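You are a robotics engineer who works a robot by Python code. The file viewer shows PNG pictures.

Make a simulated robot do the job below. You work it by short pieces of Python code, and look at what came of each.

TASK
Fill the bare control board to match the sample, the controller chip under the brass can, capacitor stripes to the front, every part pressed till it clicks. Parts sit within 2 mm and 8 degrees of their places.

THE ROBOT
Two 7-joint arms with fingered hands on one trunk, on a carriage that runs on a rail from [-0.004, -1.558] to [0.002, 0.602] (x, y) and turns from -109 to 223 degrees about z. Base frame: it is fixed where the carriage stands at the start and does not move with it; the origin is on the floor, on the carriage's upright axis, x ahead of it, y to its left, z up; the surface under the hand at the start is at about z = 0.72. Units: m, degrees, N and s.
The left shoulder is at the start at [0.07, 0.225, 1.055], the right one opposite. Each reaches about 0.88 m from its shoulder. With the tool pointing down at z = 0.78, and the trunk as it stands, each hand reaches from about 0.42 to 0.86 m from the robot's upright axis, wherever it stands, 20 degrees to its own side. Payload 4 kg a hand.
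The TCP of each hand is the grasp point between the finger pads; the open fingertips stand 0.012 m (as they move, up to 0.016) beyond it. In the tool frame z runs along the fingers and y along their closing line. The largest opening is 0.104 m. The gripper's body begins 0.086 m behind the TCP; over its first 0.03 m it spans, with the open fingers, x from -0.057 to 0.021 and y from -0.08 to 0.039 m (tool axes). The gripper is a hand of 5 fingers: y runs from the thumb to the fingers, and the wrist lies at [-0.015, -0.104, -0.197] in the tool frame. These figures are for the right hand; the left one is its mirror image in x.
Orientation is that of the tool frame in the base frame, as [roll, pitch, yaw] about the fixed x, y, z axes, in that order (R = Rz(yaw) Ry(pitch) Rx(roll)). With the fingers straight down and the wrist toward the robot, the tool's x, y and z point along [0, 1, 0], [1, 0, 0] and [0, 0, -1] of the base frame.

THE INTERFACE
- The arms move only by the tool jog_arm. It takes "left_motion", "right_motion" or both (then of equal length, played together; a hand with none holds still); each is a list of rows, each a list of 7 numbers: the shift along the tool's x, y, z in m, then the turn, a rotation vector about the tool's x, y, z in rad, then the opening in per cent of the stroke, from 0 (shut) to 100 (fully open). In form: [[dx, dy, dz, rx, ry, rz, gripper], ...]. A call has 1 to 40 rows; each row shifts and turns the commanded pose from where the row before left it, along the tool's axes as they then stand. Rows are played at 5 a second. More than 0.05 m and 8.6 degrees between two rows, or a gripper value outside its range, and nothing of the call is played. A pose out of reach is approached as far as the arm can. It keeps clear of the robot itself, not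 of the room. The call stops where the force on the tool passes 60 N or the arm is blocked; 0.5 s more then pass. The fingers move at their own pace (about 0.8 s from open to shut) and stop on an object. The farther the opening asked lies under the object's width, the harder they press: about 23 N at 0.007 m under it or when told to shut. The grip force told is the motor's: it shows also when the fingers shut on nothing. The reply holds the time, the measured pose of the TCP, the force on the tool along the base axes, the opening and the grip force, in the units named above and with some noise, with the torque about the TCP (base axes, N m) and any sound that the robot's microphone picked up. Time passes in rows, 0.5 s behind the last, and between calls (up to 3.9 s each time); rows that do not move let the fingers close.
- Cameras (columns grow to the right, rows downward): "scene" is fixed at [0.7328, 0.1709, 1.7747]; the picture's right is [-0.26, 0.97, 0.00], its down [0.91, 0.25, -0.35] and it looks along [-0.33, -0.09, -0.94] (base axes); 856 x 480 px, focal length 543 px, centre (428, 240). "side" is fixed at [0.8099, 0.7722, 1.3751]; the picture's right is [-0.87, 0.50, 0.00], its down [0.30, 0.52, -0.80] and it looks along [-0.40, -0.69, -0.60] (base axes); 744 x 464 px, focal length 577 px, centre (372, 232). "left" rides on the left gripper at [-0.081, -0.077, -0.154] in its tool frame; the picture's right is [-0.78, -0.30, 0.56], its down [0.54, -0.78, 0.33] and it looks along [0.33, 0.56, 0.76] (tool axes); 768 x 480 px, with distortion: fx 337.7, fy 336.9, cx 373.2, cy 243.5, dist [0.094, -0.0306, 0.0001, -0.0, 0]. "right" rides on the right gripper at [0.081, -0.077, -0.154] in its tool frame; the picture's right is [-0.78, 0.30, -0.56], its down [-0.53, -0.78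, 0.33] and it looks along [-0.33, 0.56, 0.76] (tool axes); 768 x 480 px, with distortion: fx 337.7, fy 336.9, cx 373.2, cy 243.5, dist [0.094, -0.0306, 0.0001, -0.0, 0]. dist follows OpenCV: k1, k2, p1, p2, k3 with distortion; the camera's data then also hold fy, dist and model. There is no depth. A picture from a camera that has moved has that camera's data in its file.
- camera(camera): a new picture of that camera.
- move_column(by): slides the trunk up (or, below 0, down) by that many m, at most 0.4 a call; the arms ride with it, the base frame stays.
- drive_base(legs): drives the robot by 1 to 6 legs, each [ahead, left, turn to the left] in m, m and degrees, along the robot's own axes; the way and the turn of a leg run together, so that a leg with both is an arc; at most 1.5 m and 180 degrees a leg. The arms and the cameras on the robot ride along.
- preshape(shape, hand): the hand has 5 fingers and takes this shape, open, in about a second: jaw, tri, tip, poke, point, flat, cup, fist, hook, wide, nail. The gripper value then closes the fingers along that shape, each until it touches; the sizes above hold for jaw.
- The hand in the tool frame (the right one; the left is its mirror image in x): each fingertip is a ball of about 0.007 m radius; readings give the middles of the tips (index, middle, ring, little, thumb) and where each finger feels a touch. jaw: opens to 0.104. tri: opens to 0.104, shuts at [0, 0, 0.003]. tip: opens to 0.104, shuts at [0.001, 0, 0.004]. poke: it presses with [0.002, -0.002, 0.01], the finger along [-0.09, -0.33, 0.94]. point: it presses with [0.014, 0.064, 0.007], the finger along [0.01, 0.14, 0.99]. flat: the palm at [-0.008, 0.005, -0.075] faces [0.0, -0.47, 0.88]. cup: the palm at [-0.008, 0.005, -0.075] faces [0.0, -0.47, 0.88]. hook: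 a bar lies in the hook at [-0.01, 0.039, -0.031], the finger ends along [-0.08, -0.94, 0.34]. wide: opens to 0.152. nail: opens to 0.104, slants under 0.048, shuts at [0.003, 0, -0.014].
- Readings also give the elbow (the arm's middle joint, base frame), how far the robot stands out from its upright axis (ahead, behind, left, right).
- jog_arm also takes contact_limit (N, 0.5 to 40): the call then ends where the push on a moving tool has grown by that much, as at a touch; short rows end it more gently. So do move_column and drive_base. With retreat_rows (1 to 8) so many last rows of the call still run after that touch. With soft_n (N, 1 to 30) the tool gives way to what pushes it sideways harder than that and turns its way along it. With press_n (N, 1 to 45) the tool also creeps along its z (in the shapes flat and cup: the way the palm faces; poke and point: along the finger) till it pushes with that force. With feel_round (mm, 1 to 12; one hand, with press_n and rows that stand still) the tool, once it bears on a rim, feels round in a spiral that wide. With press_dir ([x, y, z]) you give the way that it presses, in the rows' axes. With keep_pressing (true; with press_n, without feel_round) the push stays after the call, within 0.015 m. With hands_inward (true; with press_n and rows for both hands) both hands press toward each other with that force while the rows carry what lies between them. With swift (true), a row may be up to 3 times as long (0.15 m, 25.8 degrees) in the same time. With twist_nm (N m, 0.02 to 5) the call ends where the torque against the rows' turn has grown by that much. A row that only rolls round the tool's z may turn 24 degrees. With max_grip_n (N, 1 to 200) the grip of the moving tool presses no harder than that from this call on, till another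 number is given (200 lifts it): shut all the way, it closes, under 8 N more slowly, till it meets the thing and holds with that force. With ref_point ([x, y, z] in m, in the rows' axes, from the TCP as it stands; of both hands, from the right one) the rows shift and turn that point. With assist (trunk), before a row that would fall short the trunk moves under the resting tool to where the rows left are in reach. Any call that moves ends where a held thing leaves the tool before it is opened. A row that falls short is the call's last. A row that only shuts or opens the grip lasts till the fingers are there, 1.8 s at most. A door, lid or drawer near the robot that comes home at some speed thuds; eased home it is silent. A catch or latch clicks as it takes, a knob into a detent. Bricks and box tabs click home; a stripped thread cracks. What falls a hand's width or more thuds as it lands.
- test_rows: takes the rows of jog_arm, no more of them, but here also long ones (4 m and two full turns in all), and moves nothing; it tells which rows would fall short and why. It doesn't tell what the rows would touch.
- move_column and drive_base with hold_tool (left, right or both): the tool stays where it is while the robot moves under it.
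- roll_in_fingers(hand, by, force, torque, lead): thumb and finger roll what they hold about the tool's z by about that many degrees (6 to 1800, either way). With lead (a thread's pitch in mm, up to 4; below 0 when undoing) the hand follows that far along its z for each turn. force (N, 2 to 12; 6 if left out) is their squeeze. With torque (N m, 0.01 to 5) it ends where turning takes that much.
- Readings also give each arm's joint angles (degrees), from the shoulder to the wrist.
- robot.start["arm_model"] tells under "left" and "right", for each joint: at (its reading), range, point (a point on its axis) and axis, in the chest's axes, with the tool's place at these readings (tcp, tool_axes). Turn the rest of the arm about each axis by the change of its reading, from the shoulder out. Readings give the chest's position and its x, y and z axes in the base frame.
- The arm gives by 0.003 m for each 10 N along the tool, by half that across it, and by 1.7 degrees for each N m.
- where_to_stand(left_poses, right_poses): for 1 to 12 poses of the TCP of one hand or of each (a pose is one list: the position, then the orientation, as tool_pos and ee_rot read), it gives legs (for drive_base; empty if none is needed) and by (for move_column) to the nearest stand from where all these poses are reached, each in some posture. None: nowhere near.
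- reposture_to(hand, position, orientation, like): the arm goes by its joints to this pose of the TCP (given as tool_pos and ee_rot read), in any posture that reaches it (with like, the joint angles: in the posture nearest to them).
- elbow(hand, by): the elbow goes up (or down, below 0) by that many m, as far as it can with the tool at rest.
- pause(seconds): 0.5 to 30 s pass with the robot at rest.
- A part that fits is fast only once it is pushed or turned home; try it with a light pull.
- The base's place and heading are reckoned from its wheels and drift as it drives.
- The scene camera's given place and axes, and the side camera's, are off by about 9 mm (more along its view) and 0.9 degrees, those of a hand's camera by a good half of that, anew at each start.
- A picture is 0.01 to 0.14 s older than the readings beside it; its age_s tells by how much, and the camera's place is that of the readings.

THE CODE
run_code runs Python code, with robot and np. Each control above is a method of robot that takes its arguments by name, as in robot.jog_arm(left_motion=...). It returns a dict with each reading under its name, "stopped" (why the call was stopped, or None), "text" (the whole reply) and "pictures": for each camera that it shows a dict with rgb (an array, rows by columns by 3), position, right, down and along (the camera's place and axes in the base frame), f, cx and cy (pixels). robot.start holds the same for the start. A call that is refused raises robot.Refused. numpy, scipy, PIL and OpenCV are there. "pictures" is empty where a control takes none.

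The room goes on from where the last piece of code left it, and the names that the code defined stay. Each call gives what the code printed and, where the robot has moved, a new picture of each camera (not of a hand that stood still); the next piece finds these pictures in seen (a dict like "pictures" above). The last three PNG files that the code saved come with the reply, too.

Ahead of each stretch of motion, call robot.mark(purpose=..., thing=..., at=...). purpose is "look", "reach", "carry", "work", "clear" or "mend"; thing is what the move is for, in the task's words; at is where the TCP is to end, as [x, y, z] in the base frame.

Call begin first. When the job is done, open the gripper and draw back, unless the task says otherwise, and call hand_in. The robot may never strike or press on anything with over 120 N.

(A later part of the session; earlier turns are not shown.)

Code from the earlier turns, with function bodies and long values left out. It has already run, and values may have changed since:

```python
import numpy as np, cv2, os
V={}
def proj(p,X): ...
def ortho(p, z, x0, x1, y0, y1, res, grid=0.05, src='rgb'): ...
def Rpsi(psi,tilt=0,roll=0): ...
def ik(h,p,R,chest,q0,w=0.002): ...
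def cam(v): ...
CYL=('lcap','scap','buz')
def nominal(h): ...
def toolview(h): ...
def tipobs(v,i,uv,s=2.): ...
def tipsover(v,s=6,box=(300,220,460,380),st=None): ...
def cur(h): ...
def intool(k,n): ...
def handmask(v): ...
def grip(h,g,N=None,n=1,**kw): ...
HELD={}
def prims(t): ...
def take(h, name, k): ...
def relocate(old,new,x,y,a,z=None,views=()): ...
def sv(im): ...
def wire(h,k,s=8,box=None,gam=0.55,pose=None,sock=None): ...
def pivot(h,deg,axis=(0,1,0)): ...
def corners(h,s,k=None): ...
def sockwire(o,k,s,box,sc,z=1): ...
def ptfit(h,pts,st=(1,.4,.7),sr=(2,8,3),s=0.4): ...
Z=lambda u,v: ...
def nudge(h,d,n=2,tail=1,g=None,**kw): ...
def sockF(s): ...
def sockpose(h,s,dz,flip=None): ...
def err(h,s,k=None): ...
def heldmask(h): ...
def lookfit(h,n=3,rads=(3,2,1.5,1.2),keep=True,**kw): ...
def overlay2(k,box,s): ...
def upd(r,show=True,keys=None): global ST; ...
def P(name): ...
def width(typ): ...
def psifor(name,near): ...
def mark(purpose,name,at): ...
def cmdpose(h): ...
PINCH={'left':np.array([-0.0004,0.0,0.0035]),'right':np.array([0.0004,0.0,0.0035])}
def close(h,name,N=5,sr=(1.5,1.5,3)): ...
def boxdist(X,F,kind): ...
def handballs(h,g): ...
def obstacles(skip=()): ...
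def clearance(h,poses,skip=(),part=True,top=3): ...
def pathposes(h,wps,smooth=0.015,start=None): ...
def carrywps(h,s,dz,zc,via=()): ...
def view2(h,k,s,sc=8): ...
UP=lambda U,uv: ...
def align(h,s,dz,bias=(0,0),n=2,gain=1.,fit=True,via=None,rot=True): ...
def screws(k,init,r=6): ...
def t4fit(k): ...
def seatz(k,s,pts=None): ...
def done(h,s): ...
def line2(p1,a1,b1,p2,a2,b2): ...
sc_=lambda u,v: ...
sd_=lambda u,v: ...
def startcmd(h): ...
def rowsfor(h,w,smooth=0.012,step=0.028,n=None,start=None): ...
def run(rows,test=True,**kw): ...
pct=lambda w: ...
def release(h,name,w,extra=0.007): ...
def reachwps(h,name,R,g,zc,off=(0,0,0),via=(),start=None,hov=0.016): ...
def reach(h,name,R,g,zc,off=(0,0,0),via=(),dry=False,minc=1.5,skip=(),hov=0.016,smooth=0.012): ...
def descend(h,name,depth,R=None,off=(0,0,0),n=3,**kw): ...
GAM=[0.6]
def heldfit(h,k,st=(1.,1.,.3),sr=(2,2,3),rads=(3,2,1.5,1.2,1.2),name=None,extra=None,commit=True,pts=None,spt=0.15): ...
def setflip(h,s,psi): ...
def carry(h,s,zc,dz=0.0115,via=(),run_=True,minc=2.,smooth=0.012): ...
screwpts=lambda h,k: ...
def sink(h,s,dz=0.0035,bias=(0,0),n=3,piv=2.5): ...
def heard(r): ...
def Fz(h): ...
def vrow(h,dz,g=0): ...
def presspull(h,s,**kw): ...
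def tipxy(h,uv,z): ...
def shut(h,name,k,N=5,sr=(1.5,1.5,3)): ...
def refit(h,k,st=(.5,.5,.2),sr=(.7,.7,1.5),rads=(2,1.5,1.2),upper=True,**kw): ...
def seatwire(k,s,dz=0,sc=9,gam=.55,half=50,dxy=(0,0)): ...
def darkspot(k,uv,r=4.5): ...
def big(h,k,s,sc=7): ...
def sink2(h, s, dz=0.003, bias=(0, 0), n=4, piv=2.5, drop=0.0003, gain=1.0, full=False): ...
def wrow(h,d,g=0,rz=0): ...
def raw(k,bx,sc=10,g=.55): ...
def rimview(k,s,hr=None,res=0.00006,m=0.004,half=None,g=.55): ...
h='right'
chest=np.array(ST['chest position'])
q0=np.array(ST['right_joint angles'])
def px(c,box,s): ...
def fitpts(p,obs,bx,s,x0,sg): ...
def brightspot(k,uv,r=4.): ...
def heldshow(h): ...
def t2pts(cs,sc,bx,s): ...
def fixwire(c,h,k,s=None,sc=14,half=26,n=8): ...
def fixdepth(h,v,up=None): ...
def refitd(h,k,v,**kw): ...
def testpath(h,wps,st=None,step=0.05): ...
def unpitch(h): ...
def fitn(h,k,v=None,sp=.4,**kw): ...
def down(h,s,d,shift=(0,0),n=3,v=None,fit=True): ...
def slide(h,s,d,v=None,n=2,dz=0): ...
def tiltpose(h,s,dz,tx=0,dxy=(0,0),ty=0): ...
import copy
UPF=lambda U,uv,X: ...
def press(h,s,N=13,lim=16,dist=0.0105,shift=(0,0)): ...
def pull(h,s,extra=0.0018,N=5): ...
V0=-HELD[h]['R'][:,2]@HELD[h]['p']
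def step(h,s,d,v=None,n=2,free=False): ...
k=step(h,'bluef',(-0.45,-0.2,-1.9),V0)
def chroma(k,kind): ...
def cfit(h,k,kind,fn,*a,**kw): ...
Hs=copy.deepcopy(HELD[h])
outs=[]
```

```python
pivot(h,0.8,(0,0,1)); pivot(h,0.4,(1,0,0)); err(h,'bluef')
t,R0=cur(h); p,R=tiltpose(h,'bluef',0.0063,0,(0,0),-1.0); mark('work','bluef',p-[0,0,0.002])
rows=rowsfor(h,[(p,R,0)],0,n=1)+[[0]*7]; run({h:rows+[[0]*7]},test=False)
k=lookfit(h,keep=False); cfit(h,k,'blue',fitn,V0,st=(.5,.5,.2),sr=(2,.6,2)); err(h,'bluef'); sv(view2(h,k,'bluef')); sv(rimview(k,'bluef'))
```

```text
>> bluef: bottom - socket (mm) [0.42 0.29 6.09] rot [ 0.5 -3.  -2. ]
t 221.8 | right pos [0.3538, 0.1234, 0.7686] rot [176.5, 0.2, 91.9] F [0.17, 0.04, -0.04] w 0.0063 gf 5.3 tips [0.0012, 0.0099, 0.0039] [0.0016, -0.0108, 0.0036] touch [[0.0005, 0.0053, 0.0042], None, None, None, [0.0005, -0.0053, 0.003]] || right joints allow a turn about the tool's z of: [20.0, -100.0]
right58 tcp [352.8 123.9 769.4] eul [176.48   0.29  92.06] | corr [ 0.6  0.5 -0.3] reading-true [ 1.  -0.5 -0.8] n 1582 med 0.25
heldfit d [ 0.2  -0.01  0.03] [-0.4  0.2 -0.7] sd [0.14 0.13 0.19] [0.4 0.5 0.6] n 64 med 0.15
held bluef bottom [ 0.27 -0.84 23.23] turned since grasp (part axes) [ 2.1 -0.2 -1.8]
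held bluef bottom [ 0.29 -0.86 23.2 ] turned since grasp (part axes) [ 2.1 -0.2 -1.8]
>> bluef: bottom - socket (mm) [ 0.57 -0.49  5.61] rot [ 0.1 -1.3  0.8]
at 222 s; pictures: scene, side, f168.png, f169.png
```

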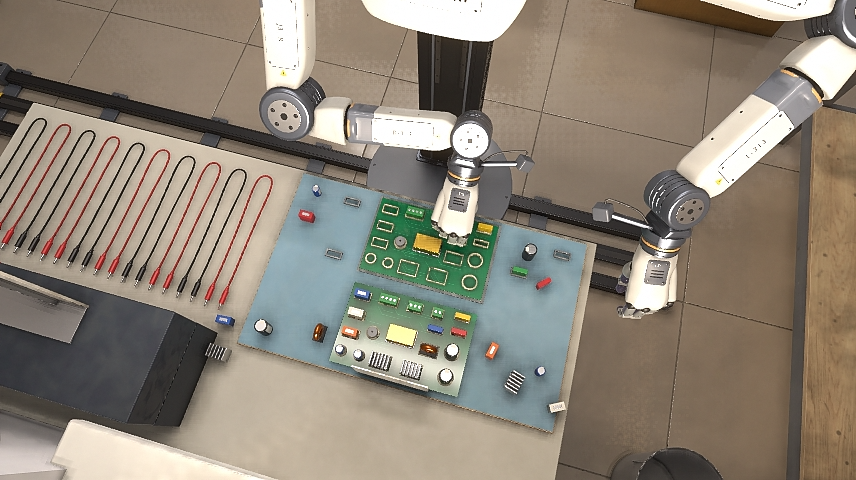

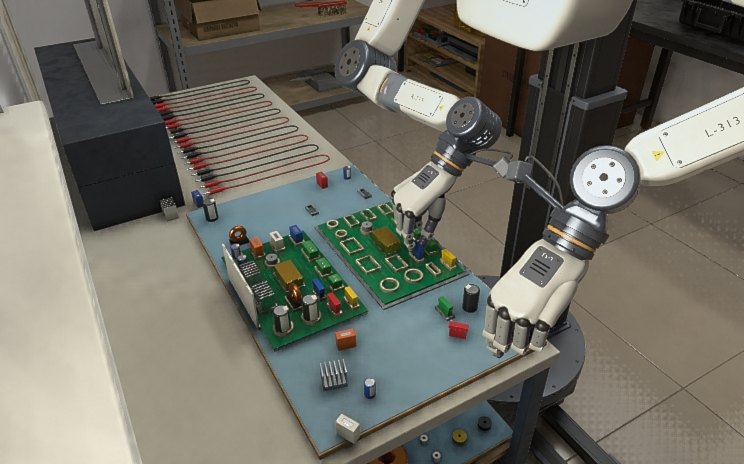

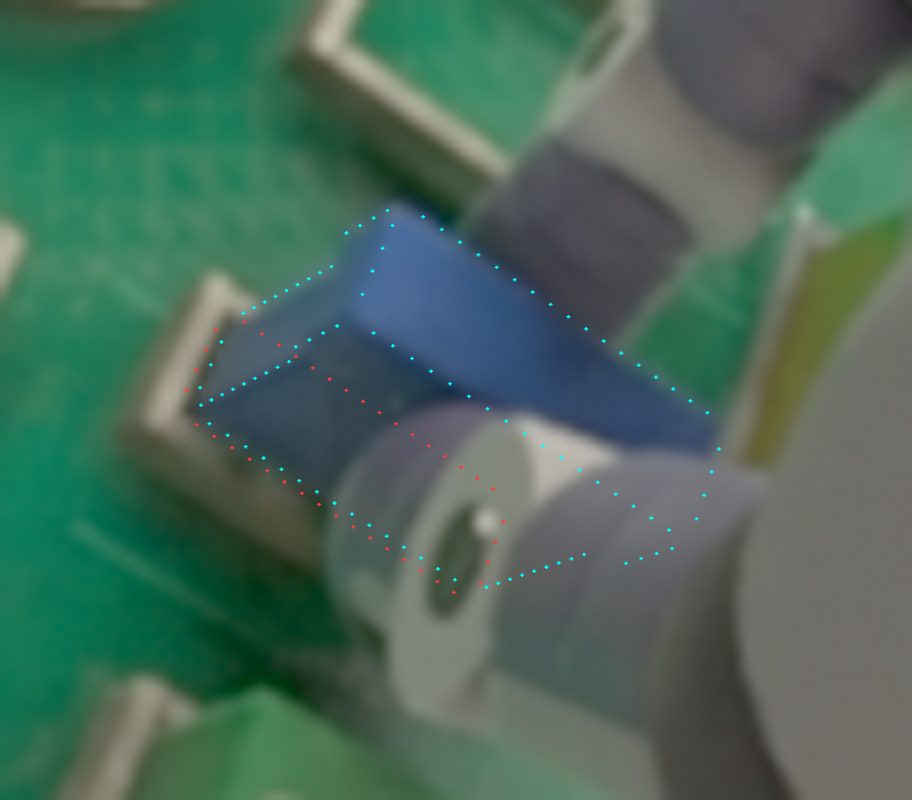

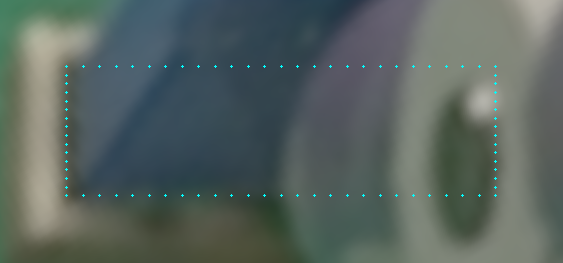

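```python
run({h:[wrow(h,(-0.35,0.35,-0.3)),wrow(h,(0,0,-0.9)),wrow(h,(0,0,-0.9)),[0]*7,[0]*7,[0]*7]},test=False)
k=lookfit(h,keep=False); cfit(h,k,'blue',heldfit,st=(.4,.4,.3),sr=(1,3,1.5),rads=(2.5,1.5,1.2,1.2),extra=UPF); err(h,'bluef'); sv(view2(h,k,'bluef')); sv(rimview(k,'bluef'))
```

```text
t 223.1 | right pos [0.3523, 0.1238, 0.7688] rot [176.5, 0.2, 91.9] F [-0.12, -0.67, 1.18] w 0.0063 gf 4.8 tips [0.0012, 0.0099, 0.0039] [0.0016, -0.0108, 0.0036] touch [[0.0004, 0.005, 0.0038], None, None, None, [0.0008, -0.0053, 0.004]] || right joints allow a turn about the tool's z of: [20.0, -100.0]
right59 tcp [352.5 124.3 768. ] eul [176.43   0.3   92.04] | corr [-1.  -0.1 -0.9] reading-true [-0.2 -0.5  0.8] n 1569 med 0.25
heldfit d [-0.28  0.06 -0.1 ] [ 0.1  2.6 -0.5] sd [0.17 0.17 0.26] [0.8 1.  0.7] n 52 med 0.17
held bluef bottom [ 0.9  -0.82 23.07] turned since grasp (part axes) [ 2.2 -2.8 -1.2]
>> bluef: bottom - socket (mm) [0.26 0.49 4.33] rot [ 2.7 -1.2  1.4]
at 223 s; pictures: scene, side, f170.png, f171.png
```

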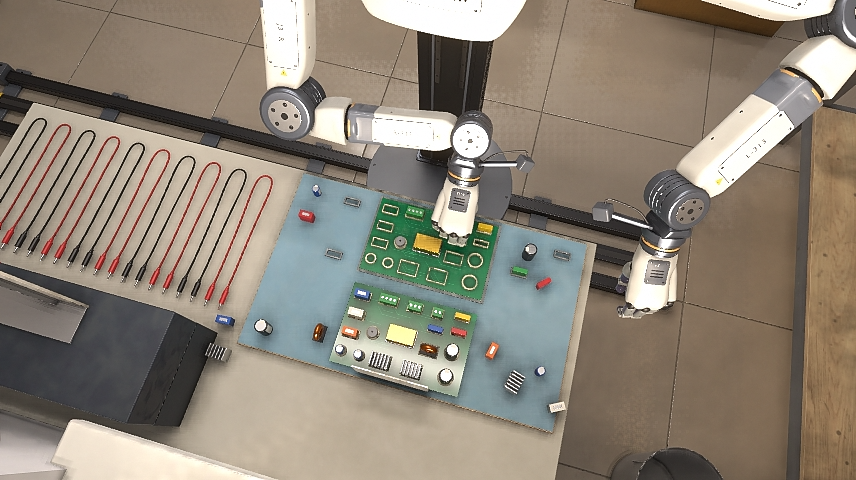

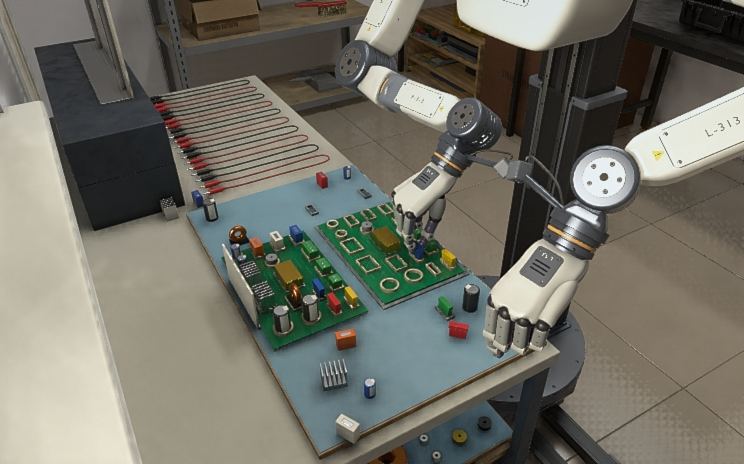

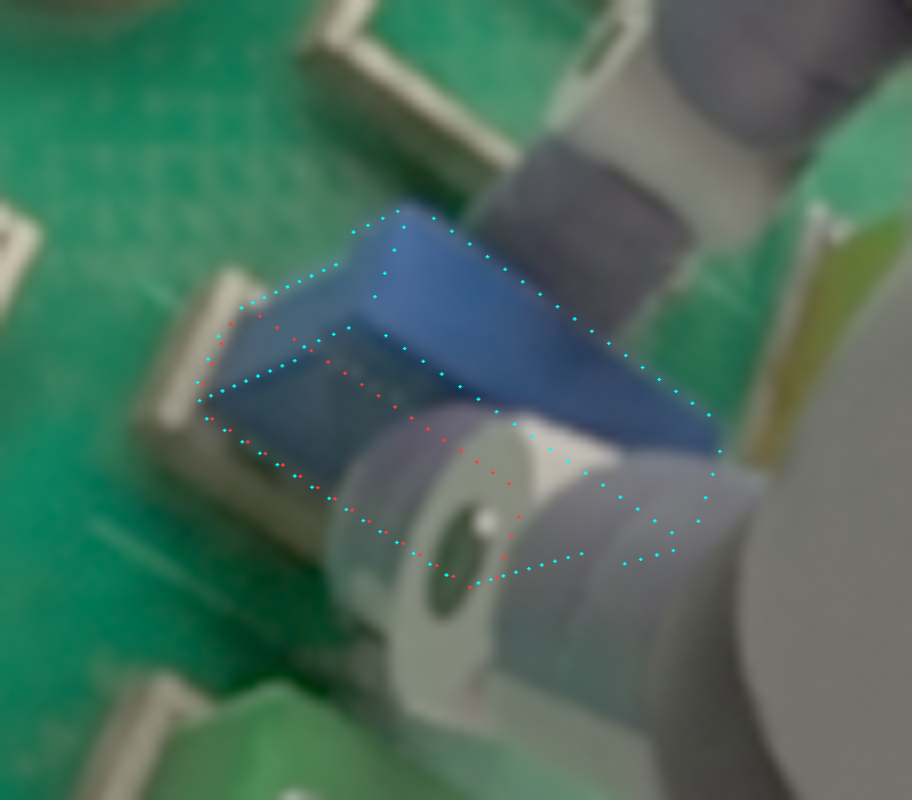

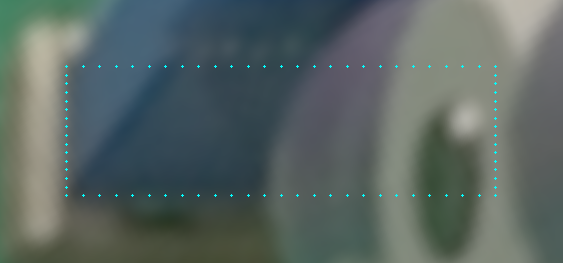

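```python
def rimzoom(k,s,end='L',res=0.00003,lo=None,hi=None,w=0.012,hr=0.006):
    F=sockF(s); p=dict(cam(k)); p['g']=V[k]['f32'].astype(np.float32); L,W=F[4],F[5]; m=0.0035
    x0,x1=F[0]-W/2-m,F[0]+W/2+m
    y0,y1=(F[1]+L/2-w,F[1]+L/2+m) if end=='L' else (F[1]-L/2-m,F[1]-L/2+w)
    im=ortho(p,F[2]+hr,x0,x1,y0,y1,res,grid=0,src='g'); im=np.log(np.clip(im,4,255)); a,b=np.percentile(im,[0.5,99.5]); im=np.clip((im-a)/(b-a)*255,0,255).astype(np.uint8)
    for xx in (F[0]-W/2-.0004,F[0]+W/2+.0004):
        for yy in np.arange(y0,y1,0.001): cv2.circle(im,(int((y1-yy)/res),int((x1-xx)/res)),1,(255,0,0),-1)
    for yy in (F[1]-L/2-.0004,F[1]+L/2+.0004):
        for xx in np.arange(x0,x1,0.001): cv2.circle(im,(int((y1-yy)/res),int((x1-xx)/res)),1,(255,0,0),-1)
    return im
k2=lookfit(h,n=12,keep=False)
sv(np.vstack([np.hstack([rimzoom(q,'bluef') for q in ('right56','right57')]),np.hstack([rimzoom(q,'bluef') for q in ('right58',k2)])]))
sv(fixwire('side',h,k2,'bluef',n=16))
```

```text
right60 tcp [352.5 124.3 768. ] eul [176.44   0.29  92.04] | corr [-1.  -0.1 -0.9] reading-true [-0.2 -0.5  0.8] n 1578 med 0.25
at 223 s; pictures: f172.png, f173.png
```

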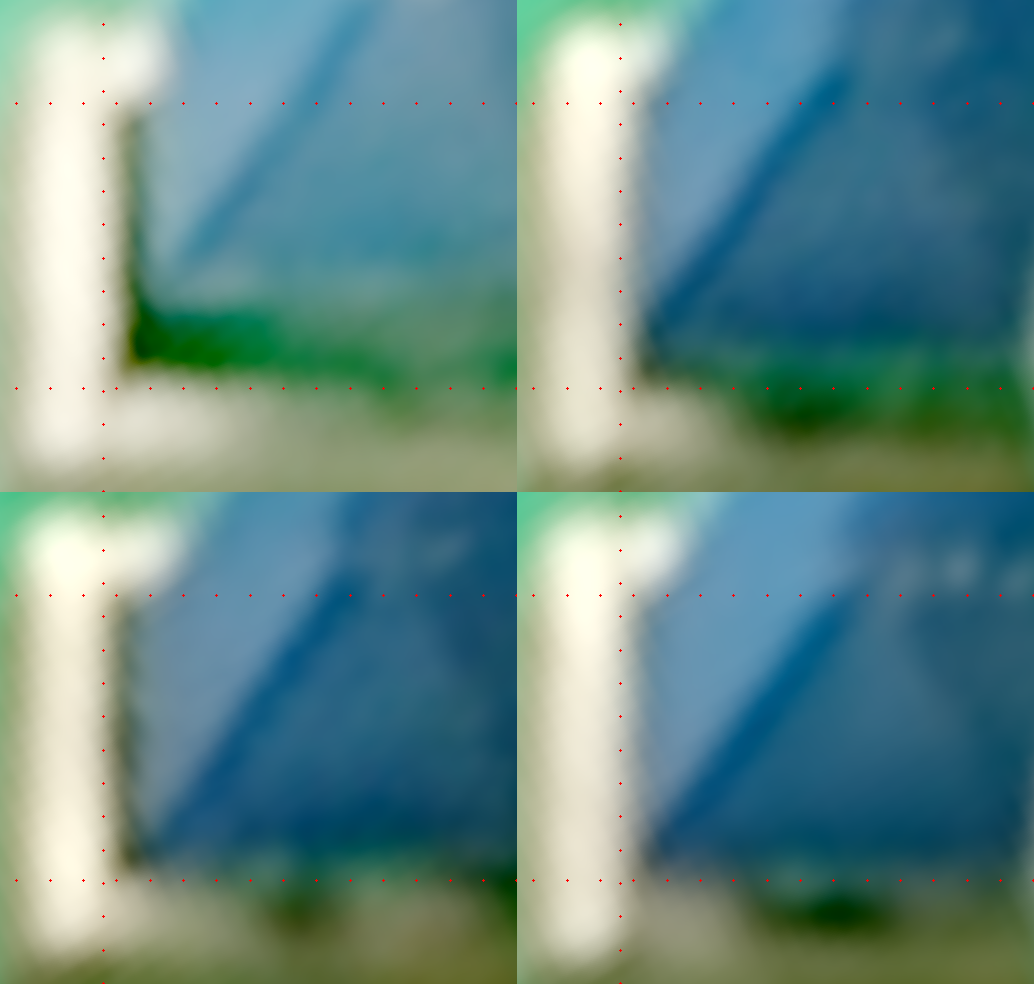

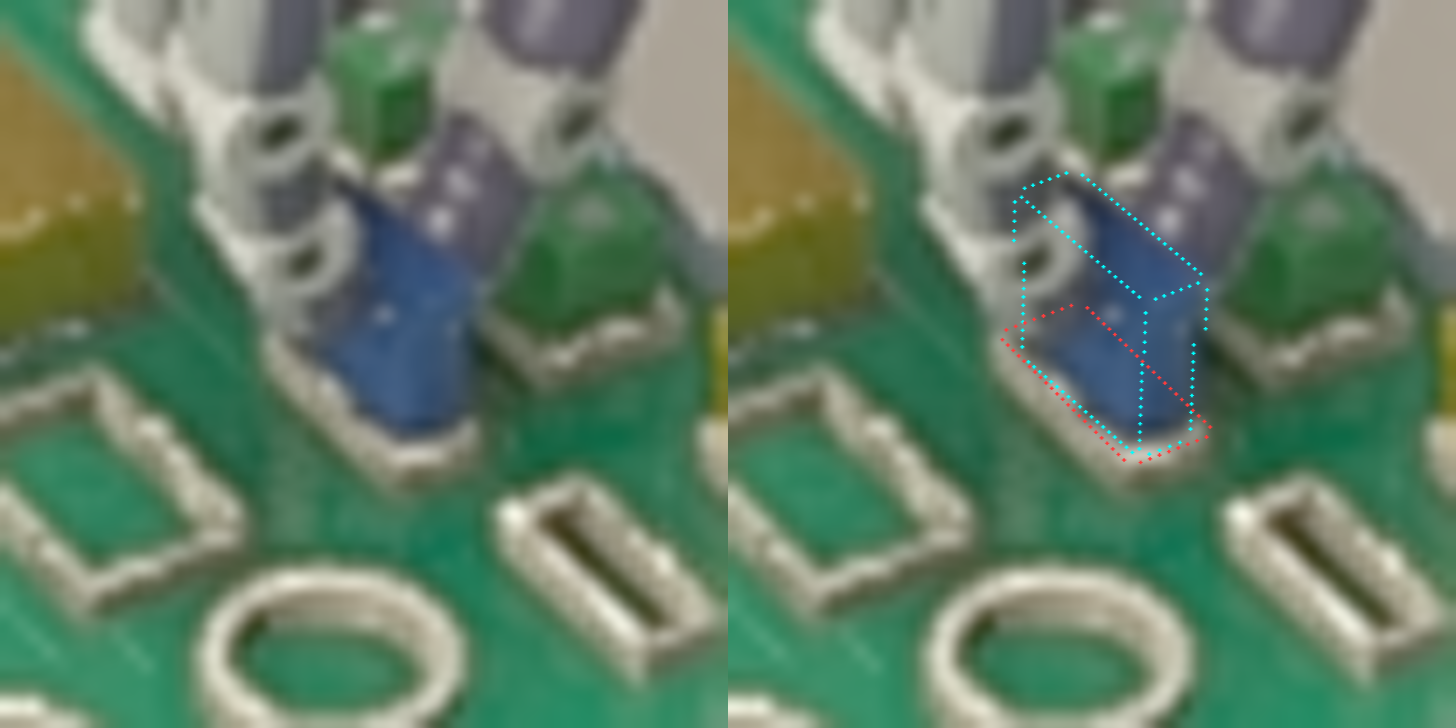

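```python
mark('mend','bluef',cur(h)[0]+[0,-0.0008,0.0005])
run({h:[wrow(h,(-0.1,-0.4,1.1)),wrow(h,(-0.1,-0.5,0.1)),[0]*7,[0]*7]},test=False)
k=lookfit(h,keep=False); cfit(h,k,'blue',heldfit,st=(.4,.4,.3),sr=(1,3,1.5),rads=(2.5,1.5,1.2,1.2),extra=UPF); err(h,'bluef'); sv(np.hstack([rimzoom(q,'bluef') for q in (k2,k)]))
```

```text
t 224.0 | right pos [0.3513, 0.1245, 0.7696] rot [176.5, 0.2, 91.9] F [0.43, -0.05, 0.22] w 0.0054 gf 5.4 tips [0.0012, 0.0099, 0.0039] [0.0003, -0.0102, 0.0028] touch [[0.0013, 0.0054, 0.0042], None, None, None, [-0.0002, -0.0048, 0.0024]] || right joints allow a turn about the tool's z of: [30.0, -100.0]
right61 tcp [352.6 124.2 768.9] eul [176.5    0.33  92.02] | corr [ 0.4 -0.8  0. ] reading-true [-1.3  0.3  0.7] n 1572 med 0.25
heldfit d [ 0.06 -0.22  0.1 ] [ 0.  -0.7 -1. ] sd [0.17 0.17 0.26] [0.8 1.1 0.7] n 46 med 0.12
held bluef bottom [ 0.72 -1.07 23.17] turned since grasp (part axes) [ 2.3 -2.1 -0.2]
>> bluef: bottom - socket (mm) [0.09 0.21 5.14] rot [ 1.9 -1.1  2.4]
at 224 s; pictures: scene, side, f174.png
```

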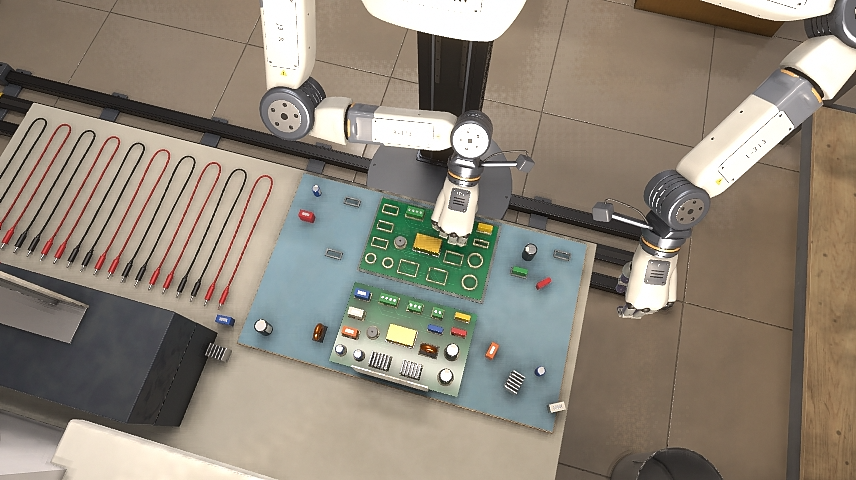

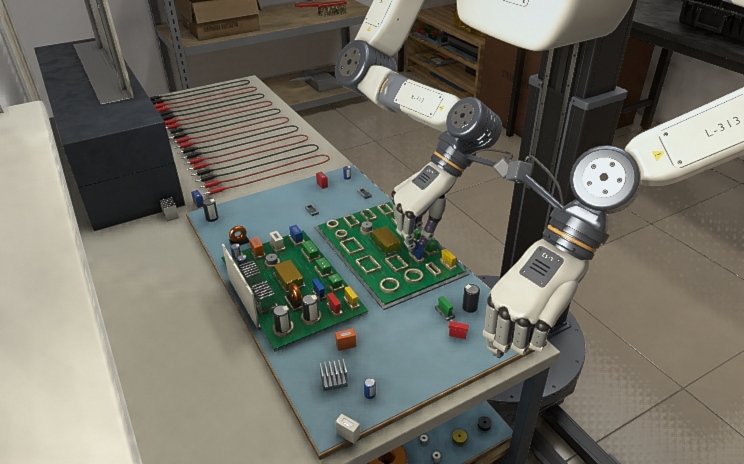

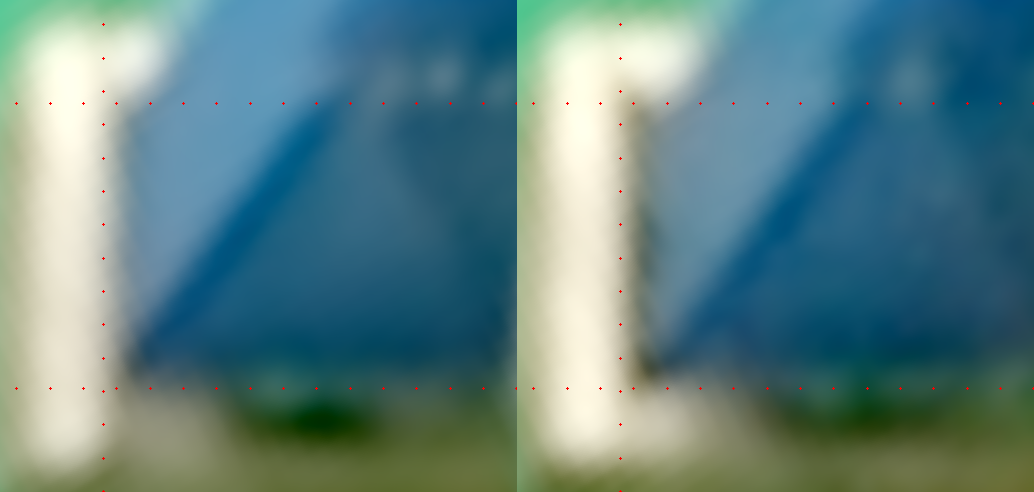

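```python
mark('work','bluef',cur(h)[0]-[0,0,0.0025])
run({h:[wrow(h,(0,-0.2,-0.3),rz=-1.0),wrow(h,(0,0,-1.2)),wrow(h,(0,0,-1.2)),[0]*7,[0]*7,[0]*7]},test=False)
k=lookfit(h,keep=False); cfit(h,k,'blue',heldfit,st=(.4,.4,.3),sr=(1,3,1.5),rads=(2.5,1.5,1.2,1.2),extra=UPF); err(h,'bluef'); sv(view2(h,k,'bluef')); sv(np.hstack([rimzoom(q,'bluef') for q in (k2,k)]))
```

```text
t 225.3 | right pos [0.3529, 0.1228, 0.7674] rot [176.4, 0.2, 90.9] F [0.3, 0.15, -0.22] w 0.0054 gf 5.4 tips [0.0012, 0.0099, 0.0039] [0.0003, -0.0102, 0.0028] touch [[0.0013, 0.0046, 0.0049], None, None, None, [0.0, -0.005, 0.0035]] || right joints allow a turn about the tool's z of: [20.0, -100.0]
right62 tcp [352.9 123.8 766. ] eul [176.46   0.3   91.05] | corr [-0.8  0.4 -0.3] reading-true [-0.  -1.   1.4] n 1557 med 0.24
heldfit d [-0.06 -0.02  0.02] [ 0.5  1.2 -0.8] sd [0.17 0.17 0.26] [0.7 0.9 0.6] n 49 med 0.14
held bluef bottom [ 1.05 -1.26 23.16] turned since grasp (part axes) [ 2.7 -3.3  0.7]
>> bluef: bottom - socket (mm) [0.22 0.18 2.22] rot [ 3.  -0.7  2.3]
at 225 s; pictures: scene, side, f175.png, f176.png
```

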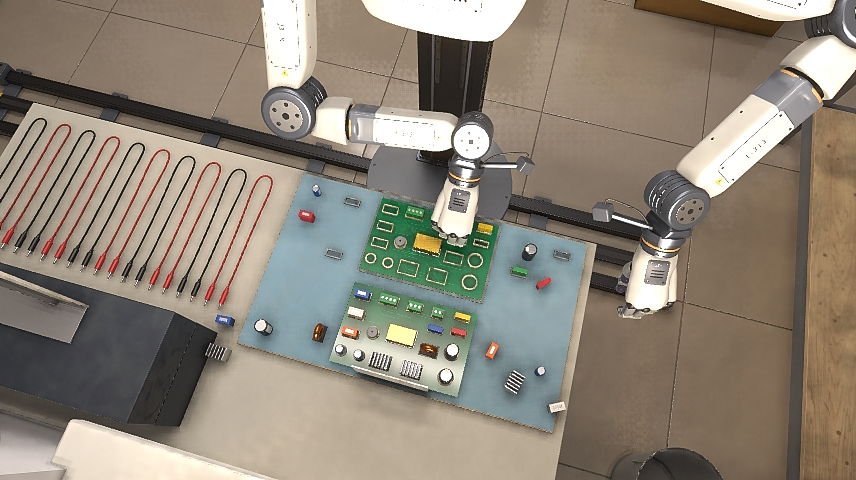

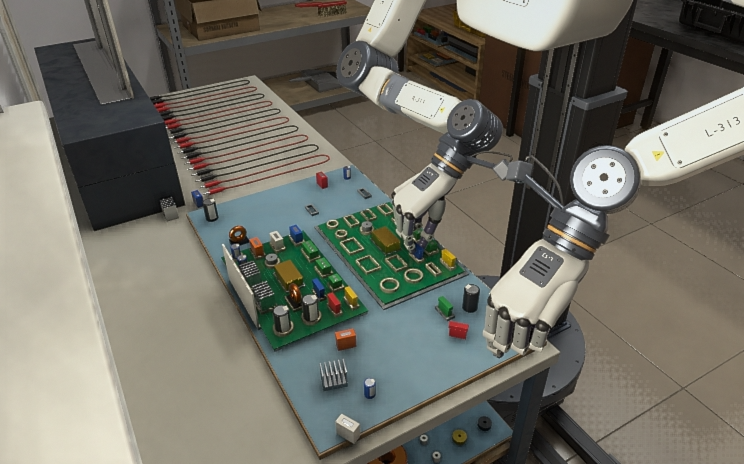

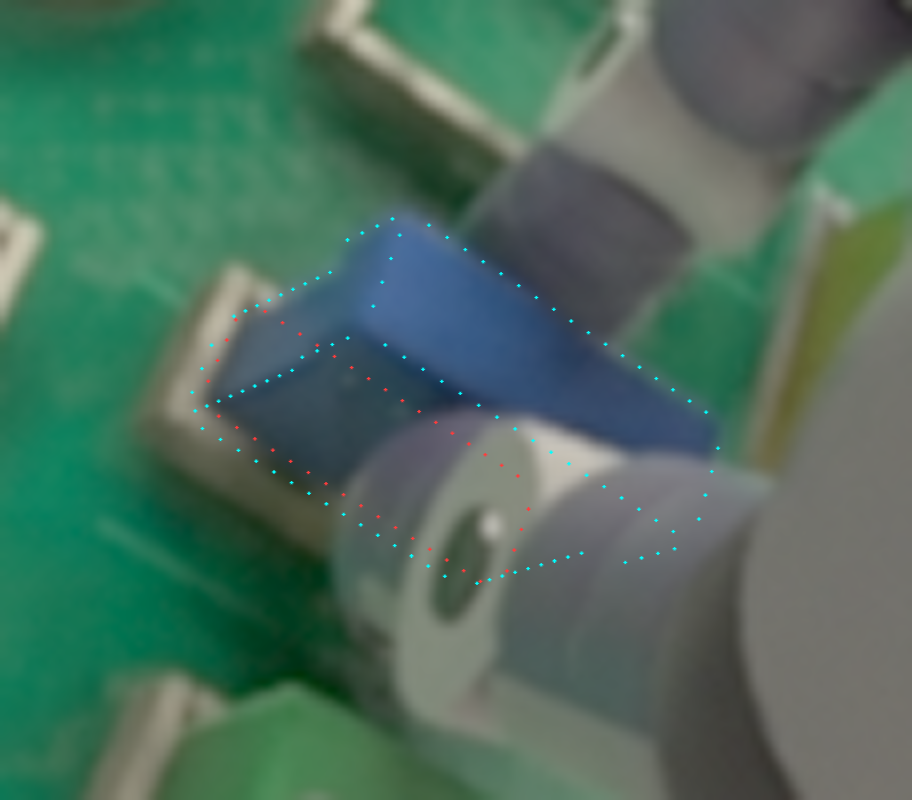

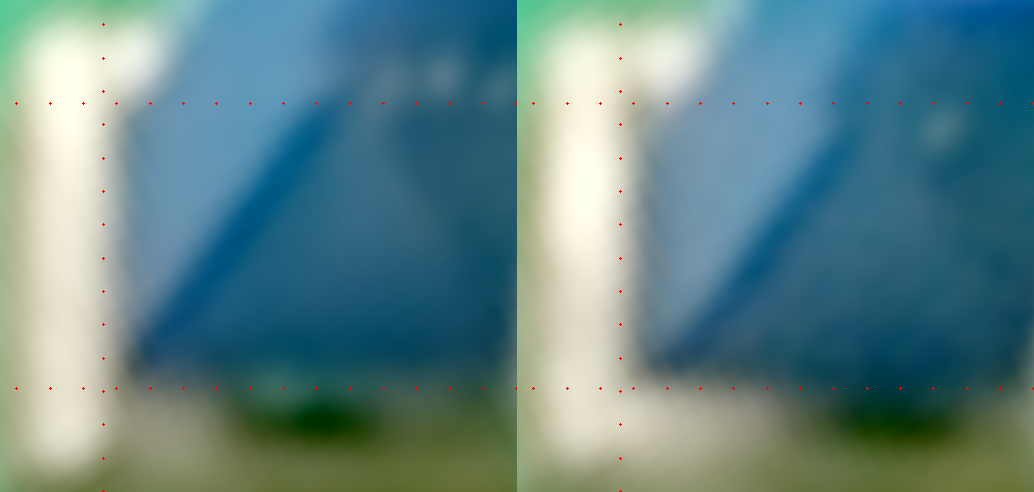

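```python
k,ok=presspull('right','bluef',dist=0.009,shift=(0,0.5),N=12); print(ok)
```

```text
t 227.0 | right pos [0.3528, 0.1243, 0.7614] rot [176.3, 0.2, 91.0] F [-0.7, -1.7, 10.5] w 0.0051 gf 11.9 tips [0.0007, 0.0095, 0.0042] [0.0, -0.0093, 0.0029] touch [[0.001, 0.0045, 0.0033], None, None, None, [-0.0009, -0.0051, 0.0034]] || right joints allow a turn about the tool's z of: [20.0, -100.0] || heard: snap
t 228.5 | right pos [0.3531, 0.1258, 0.7634] rot [176.5, 0.3, 91.0] F [0.01, -0.31, 2.92] w 0.0046 gf 5.1 tips [0.0005, 0.0093, 0.0043] [0.0007, -0.0115, 0.0026] touch [[0.0014, 0.004, 0.0043], None, None, None, [0.0006, -0.0052, 0.0026]] || right joints allow a turn about the tool's z of: [20.0, -100.0]
right63 tcp [353.  124.5 763.3] eul [176.44   0.26  91.04] | corr [ 0.6 -0.1  1.2] reading-true [0.1 1.3 0.1] n 1540 med 0.23
True
at 228 s; pictures: scene, side, f177.png
```

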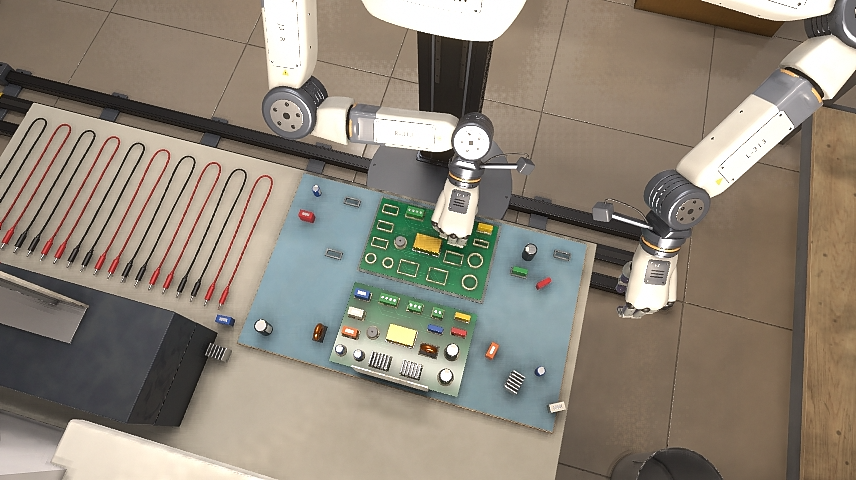

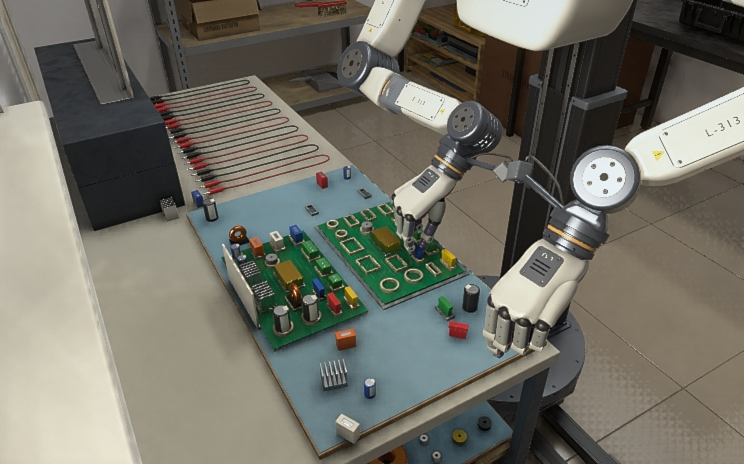

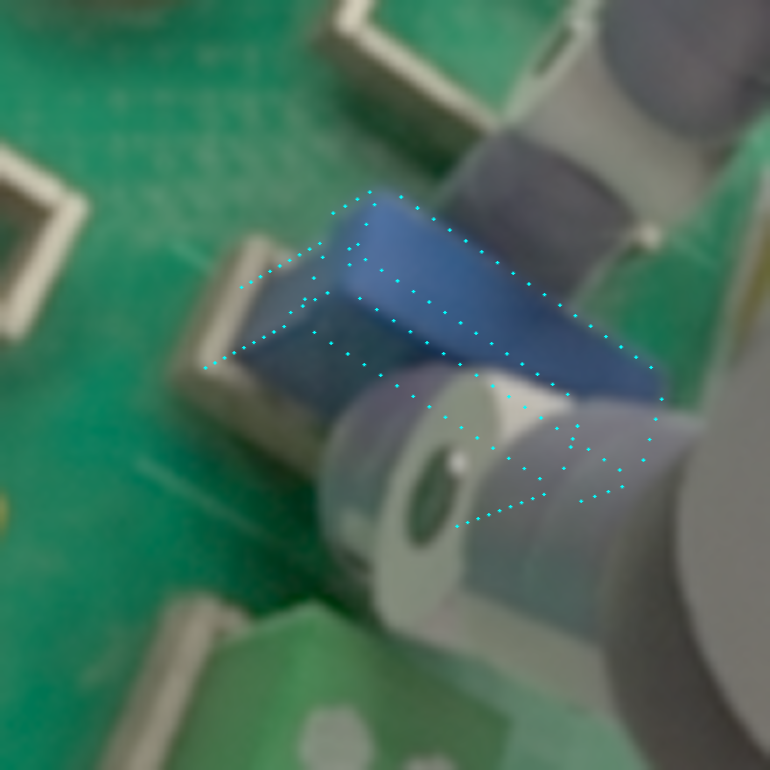

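```python
r=run({h:[vrow(h,0.0015),[0]*7,[0]*7]},test=False)
done('right','bluef'); r=release('right','bluef',0.009,0.0035)
print(P('bluer'),P('hsR'))
xy,zb,zt,a,typ=P('bluer'); psi=psifor('bluer',0); F=sockF('bluer')
for roll in (0,-10,-15,-20,-25,-30):
    R=Rpsi(psi,0,roll); p=np.r_[xy,zt-0.008]-R@PINCH[h]; print('roll',roll,end=' '); clearance(h,[(p+[0,0,dz],R,0.023) for dz in (0,0.01,0.025,0.05)],skip=['P_bluer'],top=4)
    q,e,m=ik(h,p,R,chest,q0); print('   pick ik',np.round(q),round(e,4),round(m,1),end=' | ')
    R=Rpsi(0,0,roll); p=F[:3]+[0,0,0.018]-R@PINCH[h]; q,e,m=ik(h,p,R,chest,q0); print('place ik',np.round(q),round(e,4),round(m,1)); clearance(h,[(p,R,0.018)],top=3)
```

```text
t 229.3 | right pos [0.3528, 0.1239, 0.7641] rot [176.5, 0.3, 91.0] F [0.54, -0.43, 1.04] w 0.0041 gf 4.9 tips [0.0005, 0.0093, 0.0043] [0.0007, -0.0115, 0.0026] touch [[0.0014, 0.0045, 0.0048], None, None, None, [-0.0003, -0.0045, 0.0029]] || right joints allow a turn about the tool's z of: [20.0, -100.0]
t 230.8 | right pos [0.3528, 0.1239, 0.764] rot [176.5, 0.3, 91.0] F [0.1, 0.13, 0.43] w 0.0098 gf 0.1 tips [0.0015, 0.0123, 0.0053] [-0.0003, -0.0147, 0.0024] touch None || right joints allow a turn about the tool's z of: [20.0, -100.0]
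(array([ 0.63066328, -0.274686  ]), np.float64(0.7205068958752746), np.float64(0.7462293615017638), np.float64(94.47004734744095), 'relay') (array([ 0.6912741 , -0.26196389]), np.float64(0.7205068958752746), np.float64(0.7518719782215673), np.float64(88.39771996348998), 'hs')
roll 0 clearance right [(-8.8, 'instr', (0, 19)), (9.7, 'plug', (0, 6)), (9.9, 'P_hsR', (0, 2)), (28.4, 'mat', (0, 2))]
   pick ik [ 26.  28. -29.  74.  27. -52.  15.] 0.0 51.2 | place ik [-10.  14. -50. 121. -27. -80.  51.] 0.0001 23.3
clearance right [(16.6, 'mat', (0, 6)), (27.4, 'B_t4', (0, 6)), (35.4, 'B_buz', (0, 2))]
roll -10 clearance right [(-7.9, 'instr', (0, 19)), (9.8, 'plug', (0, 6)), (10.0, 'P_hsR', (0, 3)), (26.0, 'mat', (0, 2))]
   pick ik [ 27.  27. -33.  76.  14. -56.  21.] 0.0001 50.0 | place ik [-11.   7. -50. 117. -38. -85.  43.] 0.0001 27.3
clearance right [(16.6, 'mat', (0, 6)), (27.1, 'B_t4', (0, 7)), (33.6, 'B_buz', (0, 2))]
roll -15 clearance right [(-7.3, 'instr', (0, 14)), (9.7, 'P_hsR', (0, 3)), (9.9, 'plug', (0, 6)), (24.8, 'mat', (0, 2))]
   pick ik [ 27.  26. -35.  76.   8. -58.  23.] 0.0001 48.8 | place ik [-11.   4. -51. 114. -43. -87.  40.] 0.0001 26.8
clearance right [(16.6, 'mat', (0, 6)), (26.0, 'B_t4', (0, 8)), (32.4, 'B_buz', (0, 3))]
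roll -20 clearance right [(-6.8, 'instr', (0, 14)), (9.4, 'P_hsR', (0, 3)), (9.9, 'plug', (0, 6)), (23.6, 'mat', (0, 2))]
   pick ik [ 28.  25. -37.  76.   2. -60.  24.] 0.0 47.8 | place ik [-11.   1. -51. 111. -47. -90.  38.] 0.0001 24.2
clearance right [(16.6, 'mat', (0, 6)), (24.4, 'B_t4', (0, 8)), (30.8, 'B_buz', (0, 3))]
roll -25 clearance right [(-3.6, 'instr', (0, 14)), (9.1, 'P_hsR', (0, 3)), (9.9, 'plug', (0, 6)), (22.4, 'mat', (0, 2))]
   pick ik [ 28.  24. -39.  75.  -3. -62.  25.] 0.0001 46.5 | place ik [-11.  -1. -52. 108. -52. -91.  36.] 0.0001 21.8
clearance right [(16.6, 'mat', (0, 6)), (22.7, 'B_t4', (0, 8)), (29.1, 'B_buz', (0, 3))]
roll -30 clearance right [(-0.4, 'instr', (0, 16)), (8.8, 'P_hsR', (0, 3)), (10.0, 'plug', (0, 6)), (21.1, 'mat', (0, 3))]
   pick ik [ 31.  24. -46.  74.  -6. -65.  30.] 0.0001 47.2 | place ik [-10.  -3. -53. 105. -56. -93.  34.] 0.0002 19.7
clearance right [(16.5, 'mat', (0, 6)), (21.1, 'B_t4', (0, 8)), (27.1, 'B_buz', (0, 4))]
at 231 s; pictures: scene, right, side
```

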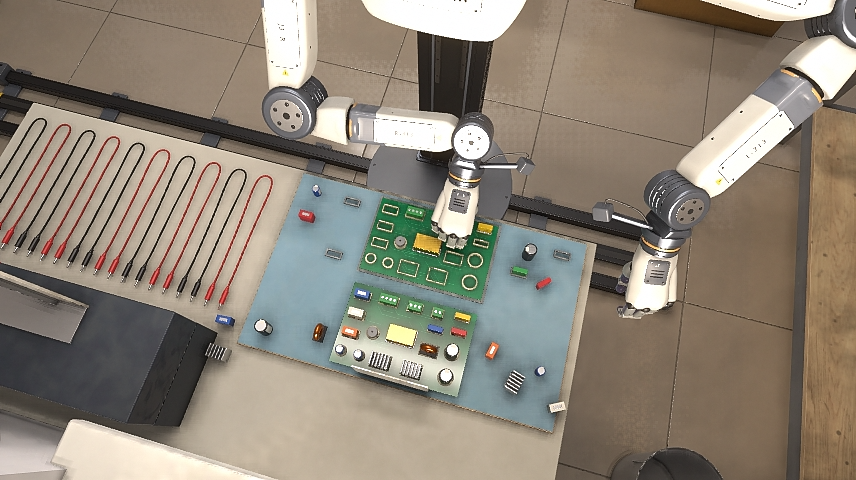

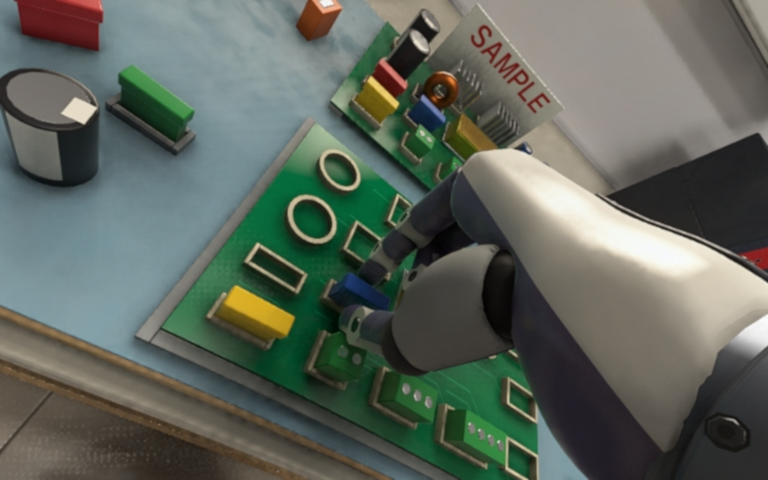

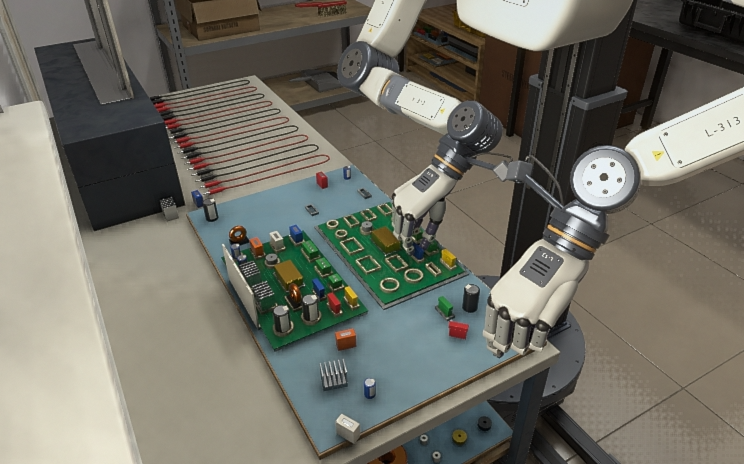

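```python
for roll in (-15,-20,-25,-30):
    R=Rpsi(a,0,roll); p=np.r_[xy,zt-0.008]-R@PINCH[h]; print('roll',roll,end=' '); clearance(h,[(p+[0,0,dz],R,0.037) for dz in (0,0.01,0.025,0.05)],skip=['P_bluer'],top=4)
    q,e,m=ik(h,p,R,chest,q0); print('   pick ik',np.round(q),round(e,4),round(m,1),end=' | ')
    R=Rpsi(90,0,roll); p=F[:3]+[0,0,0.018]-R@PINCH[h]; q,e,m=ik(h,p,R,chest,q0); print('place ik',np.round(q),round(e,4),round(m,1)); clearance(h,[(p,R,0.032)],top=3)
R=Rpsi(a,0,-25)
testpath(h,[(cur(h)[0]+[0,0,0.04],None,None),(np.r_[xy,0.81],R,35),(np.r_[xy,0.742],R,35),(np.r_[xy,0.81],R,0),(np.r_[F[:2],0.80],Rpsi(90,0,-25),0),(np.r_[F[:2],0.758],Rpsi(90,0,-25),0)])
```

```text
roll -15 clearance right [(-4.3, 'instr', (0, 22)), (5.4, 'mat', (0, 1)), (14.3, 'plug', (0, 6)), (23.5, 'P_lcapR', (0, 4))]
   pick ik [  51.   33.  -60.   42.  106.  -62. -112.] 0.0 39.9 | place ik [ 26.  42. -76. 120.  32. -46. -20.] 0.0001 24.0
clearance right [(-0.1, 'B_t4', (0, 1)), (16.6, 'mat', (0, 6)), (49.3, 'B_t3', (0, 2))]
roll -20 clearance right [(3.2, 'instr', (0, 22)), (5.2, 'mat', (0, 1)), (14.3, 'plug', (0, 6)), (24.7, 'P_lcapR', (0, 4))]
   pick ik [  46.   35.  -56.   48.  104.  -58. -113.] 0.0 46.3 | place ik [ 24.  42. -77. 121.  23. -45. -17.] 0.0001 22.6
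clearance right [(-0.2, 'B_t4', (0, 1)), (16.6, 'mat', (0, 6)), (49.2, 'B_t3', (0, 2))]
roll -25 clearance right [(4.9, 'mat', (0, 1)), (8.1, 'instr', (0, 17)), (14.3, 'plug', (0, 6)), (26.0, 'P_lcapR', (0, 4))]
   pick ik [  47.   39.  -64.   53.  112.  -50. -117.] 0.0001 51.3 | place ik [ 19.  42. -74. 122.  15. -44. -18.] 0.0001 21.6
clearance right [(-0.4, 'B_t4', (0, 1)), (16.6, 'mat', (0, 6)), (48.9, 'B_t3', (0, 3))]
roll -30 clearance right [(4.6, 'mat', (0, 1)), (12.0, 'instr', (0, 17)), (14.0, 'plug', (0, 7)), (26.6, 'P_lcapR', (0, 2))]
   pick ik [  42.   40.  -57.   57.  109.  -47. -120.] 0.0 52.2 | place ik [ 18.  43. -77. 123.   5. -43. -13.] 0.0001 21.1
clearance right [(-1.2, 'B_t4', (0, 2)), (16.5, 'mat', (0, 6)), (48.7, 'B_t3', (0, 3))]
every row is in reach
right fingertips at the last pose, as now bent (base frame): [[0.324, -0.017, 0.754], [0.31, -0.033, 0.807], [0.321, -0.036, 0.821], [0.328, -0.038, 0.831], [0.324, -0.045, 0.756]]
at 231 s; pictures: scene, side
```

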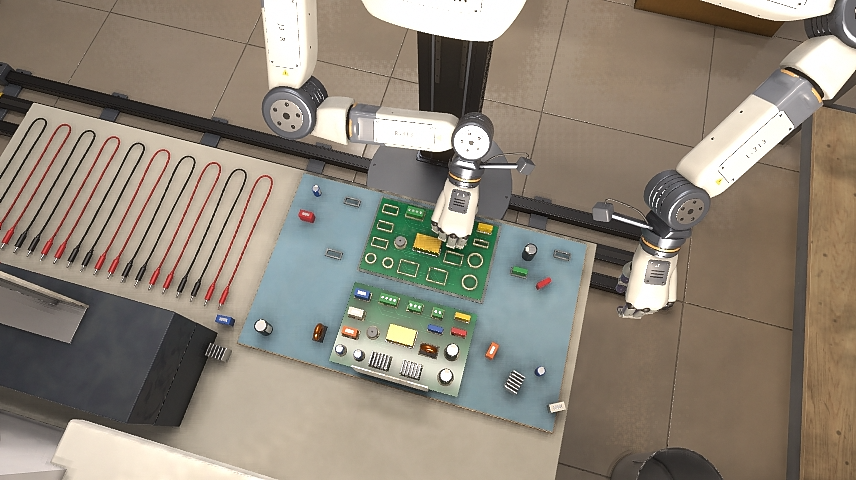

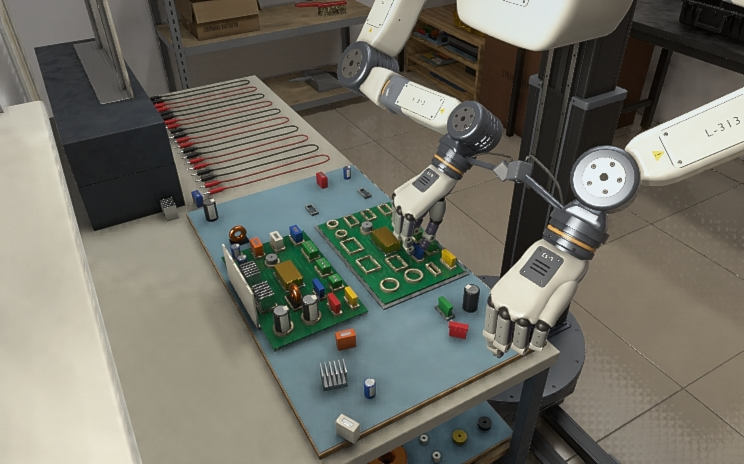

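```python
def facewire(k,xf,box,sc,g=.5):
    p=cam(k); o=raw(k,box,sc,g); b=np.array(box[:2])
    for y in np.arange(-0.285,-0.40,-0.02):
        for z in np.arange(0.721,0.912,0.002):
            u=proj(p,[xf,y,z]); cv2.circle(o,tuple(np.round(((u-b+.5)*sc-.5)).astype(int)),1,(0,255,255),-1)
    for z in np.arange(0.721,0.912,0.02):
        for y in np.arange(-0.285,-0.40,-0.002):
            u=proj(p,[xf,y,z]); cv2.circle(o,tuple(np.round(((u-b+.5)*sc-.5)).astype(int)),1,(0,255,255),-1)
    return o
sv(facewire('right53',0.656,(420,150,768,480),2.6)); sv(facewire('right34',0.656,(460,0,768,300),3)); sv(facewire('right26',0.656,(180,360,500,480),3.5))
```

```text
at 231 s; pictures: f178.png, f179.png, f180.png
```

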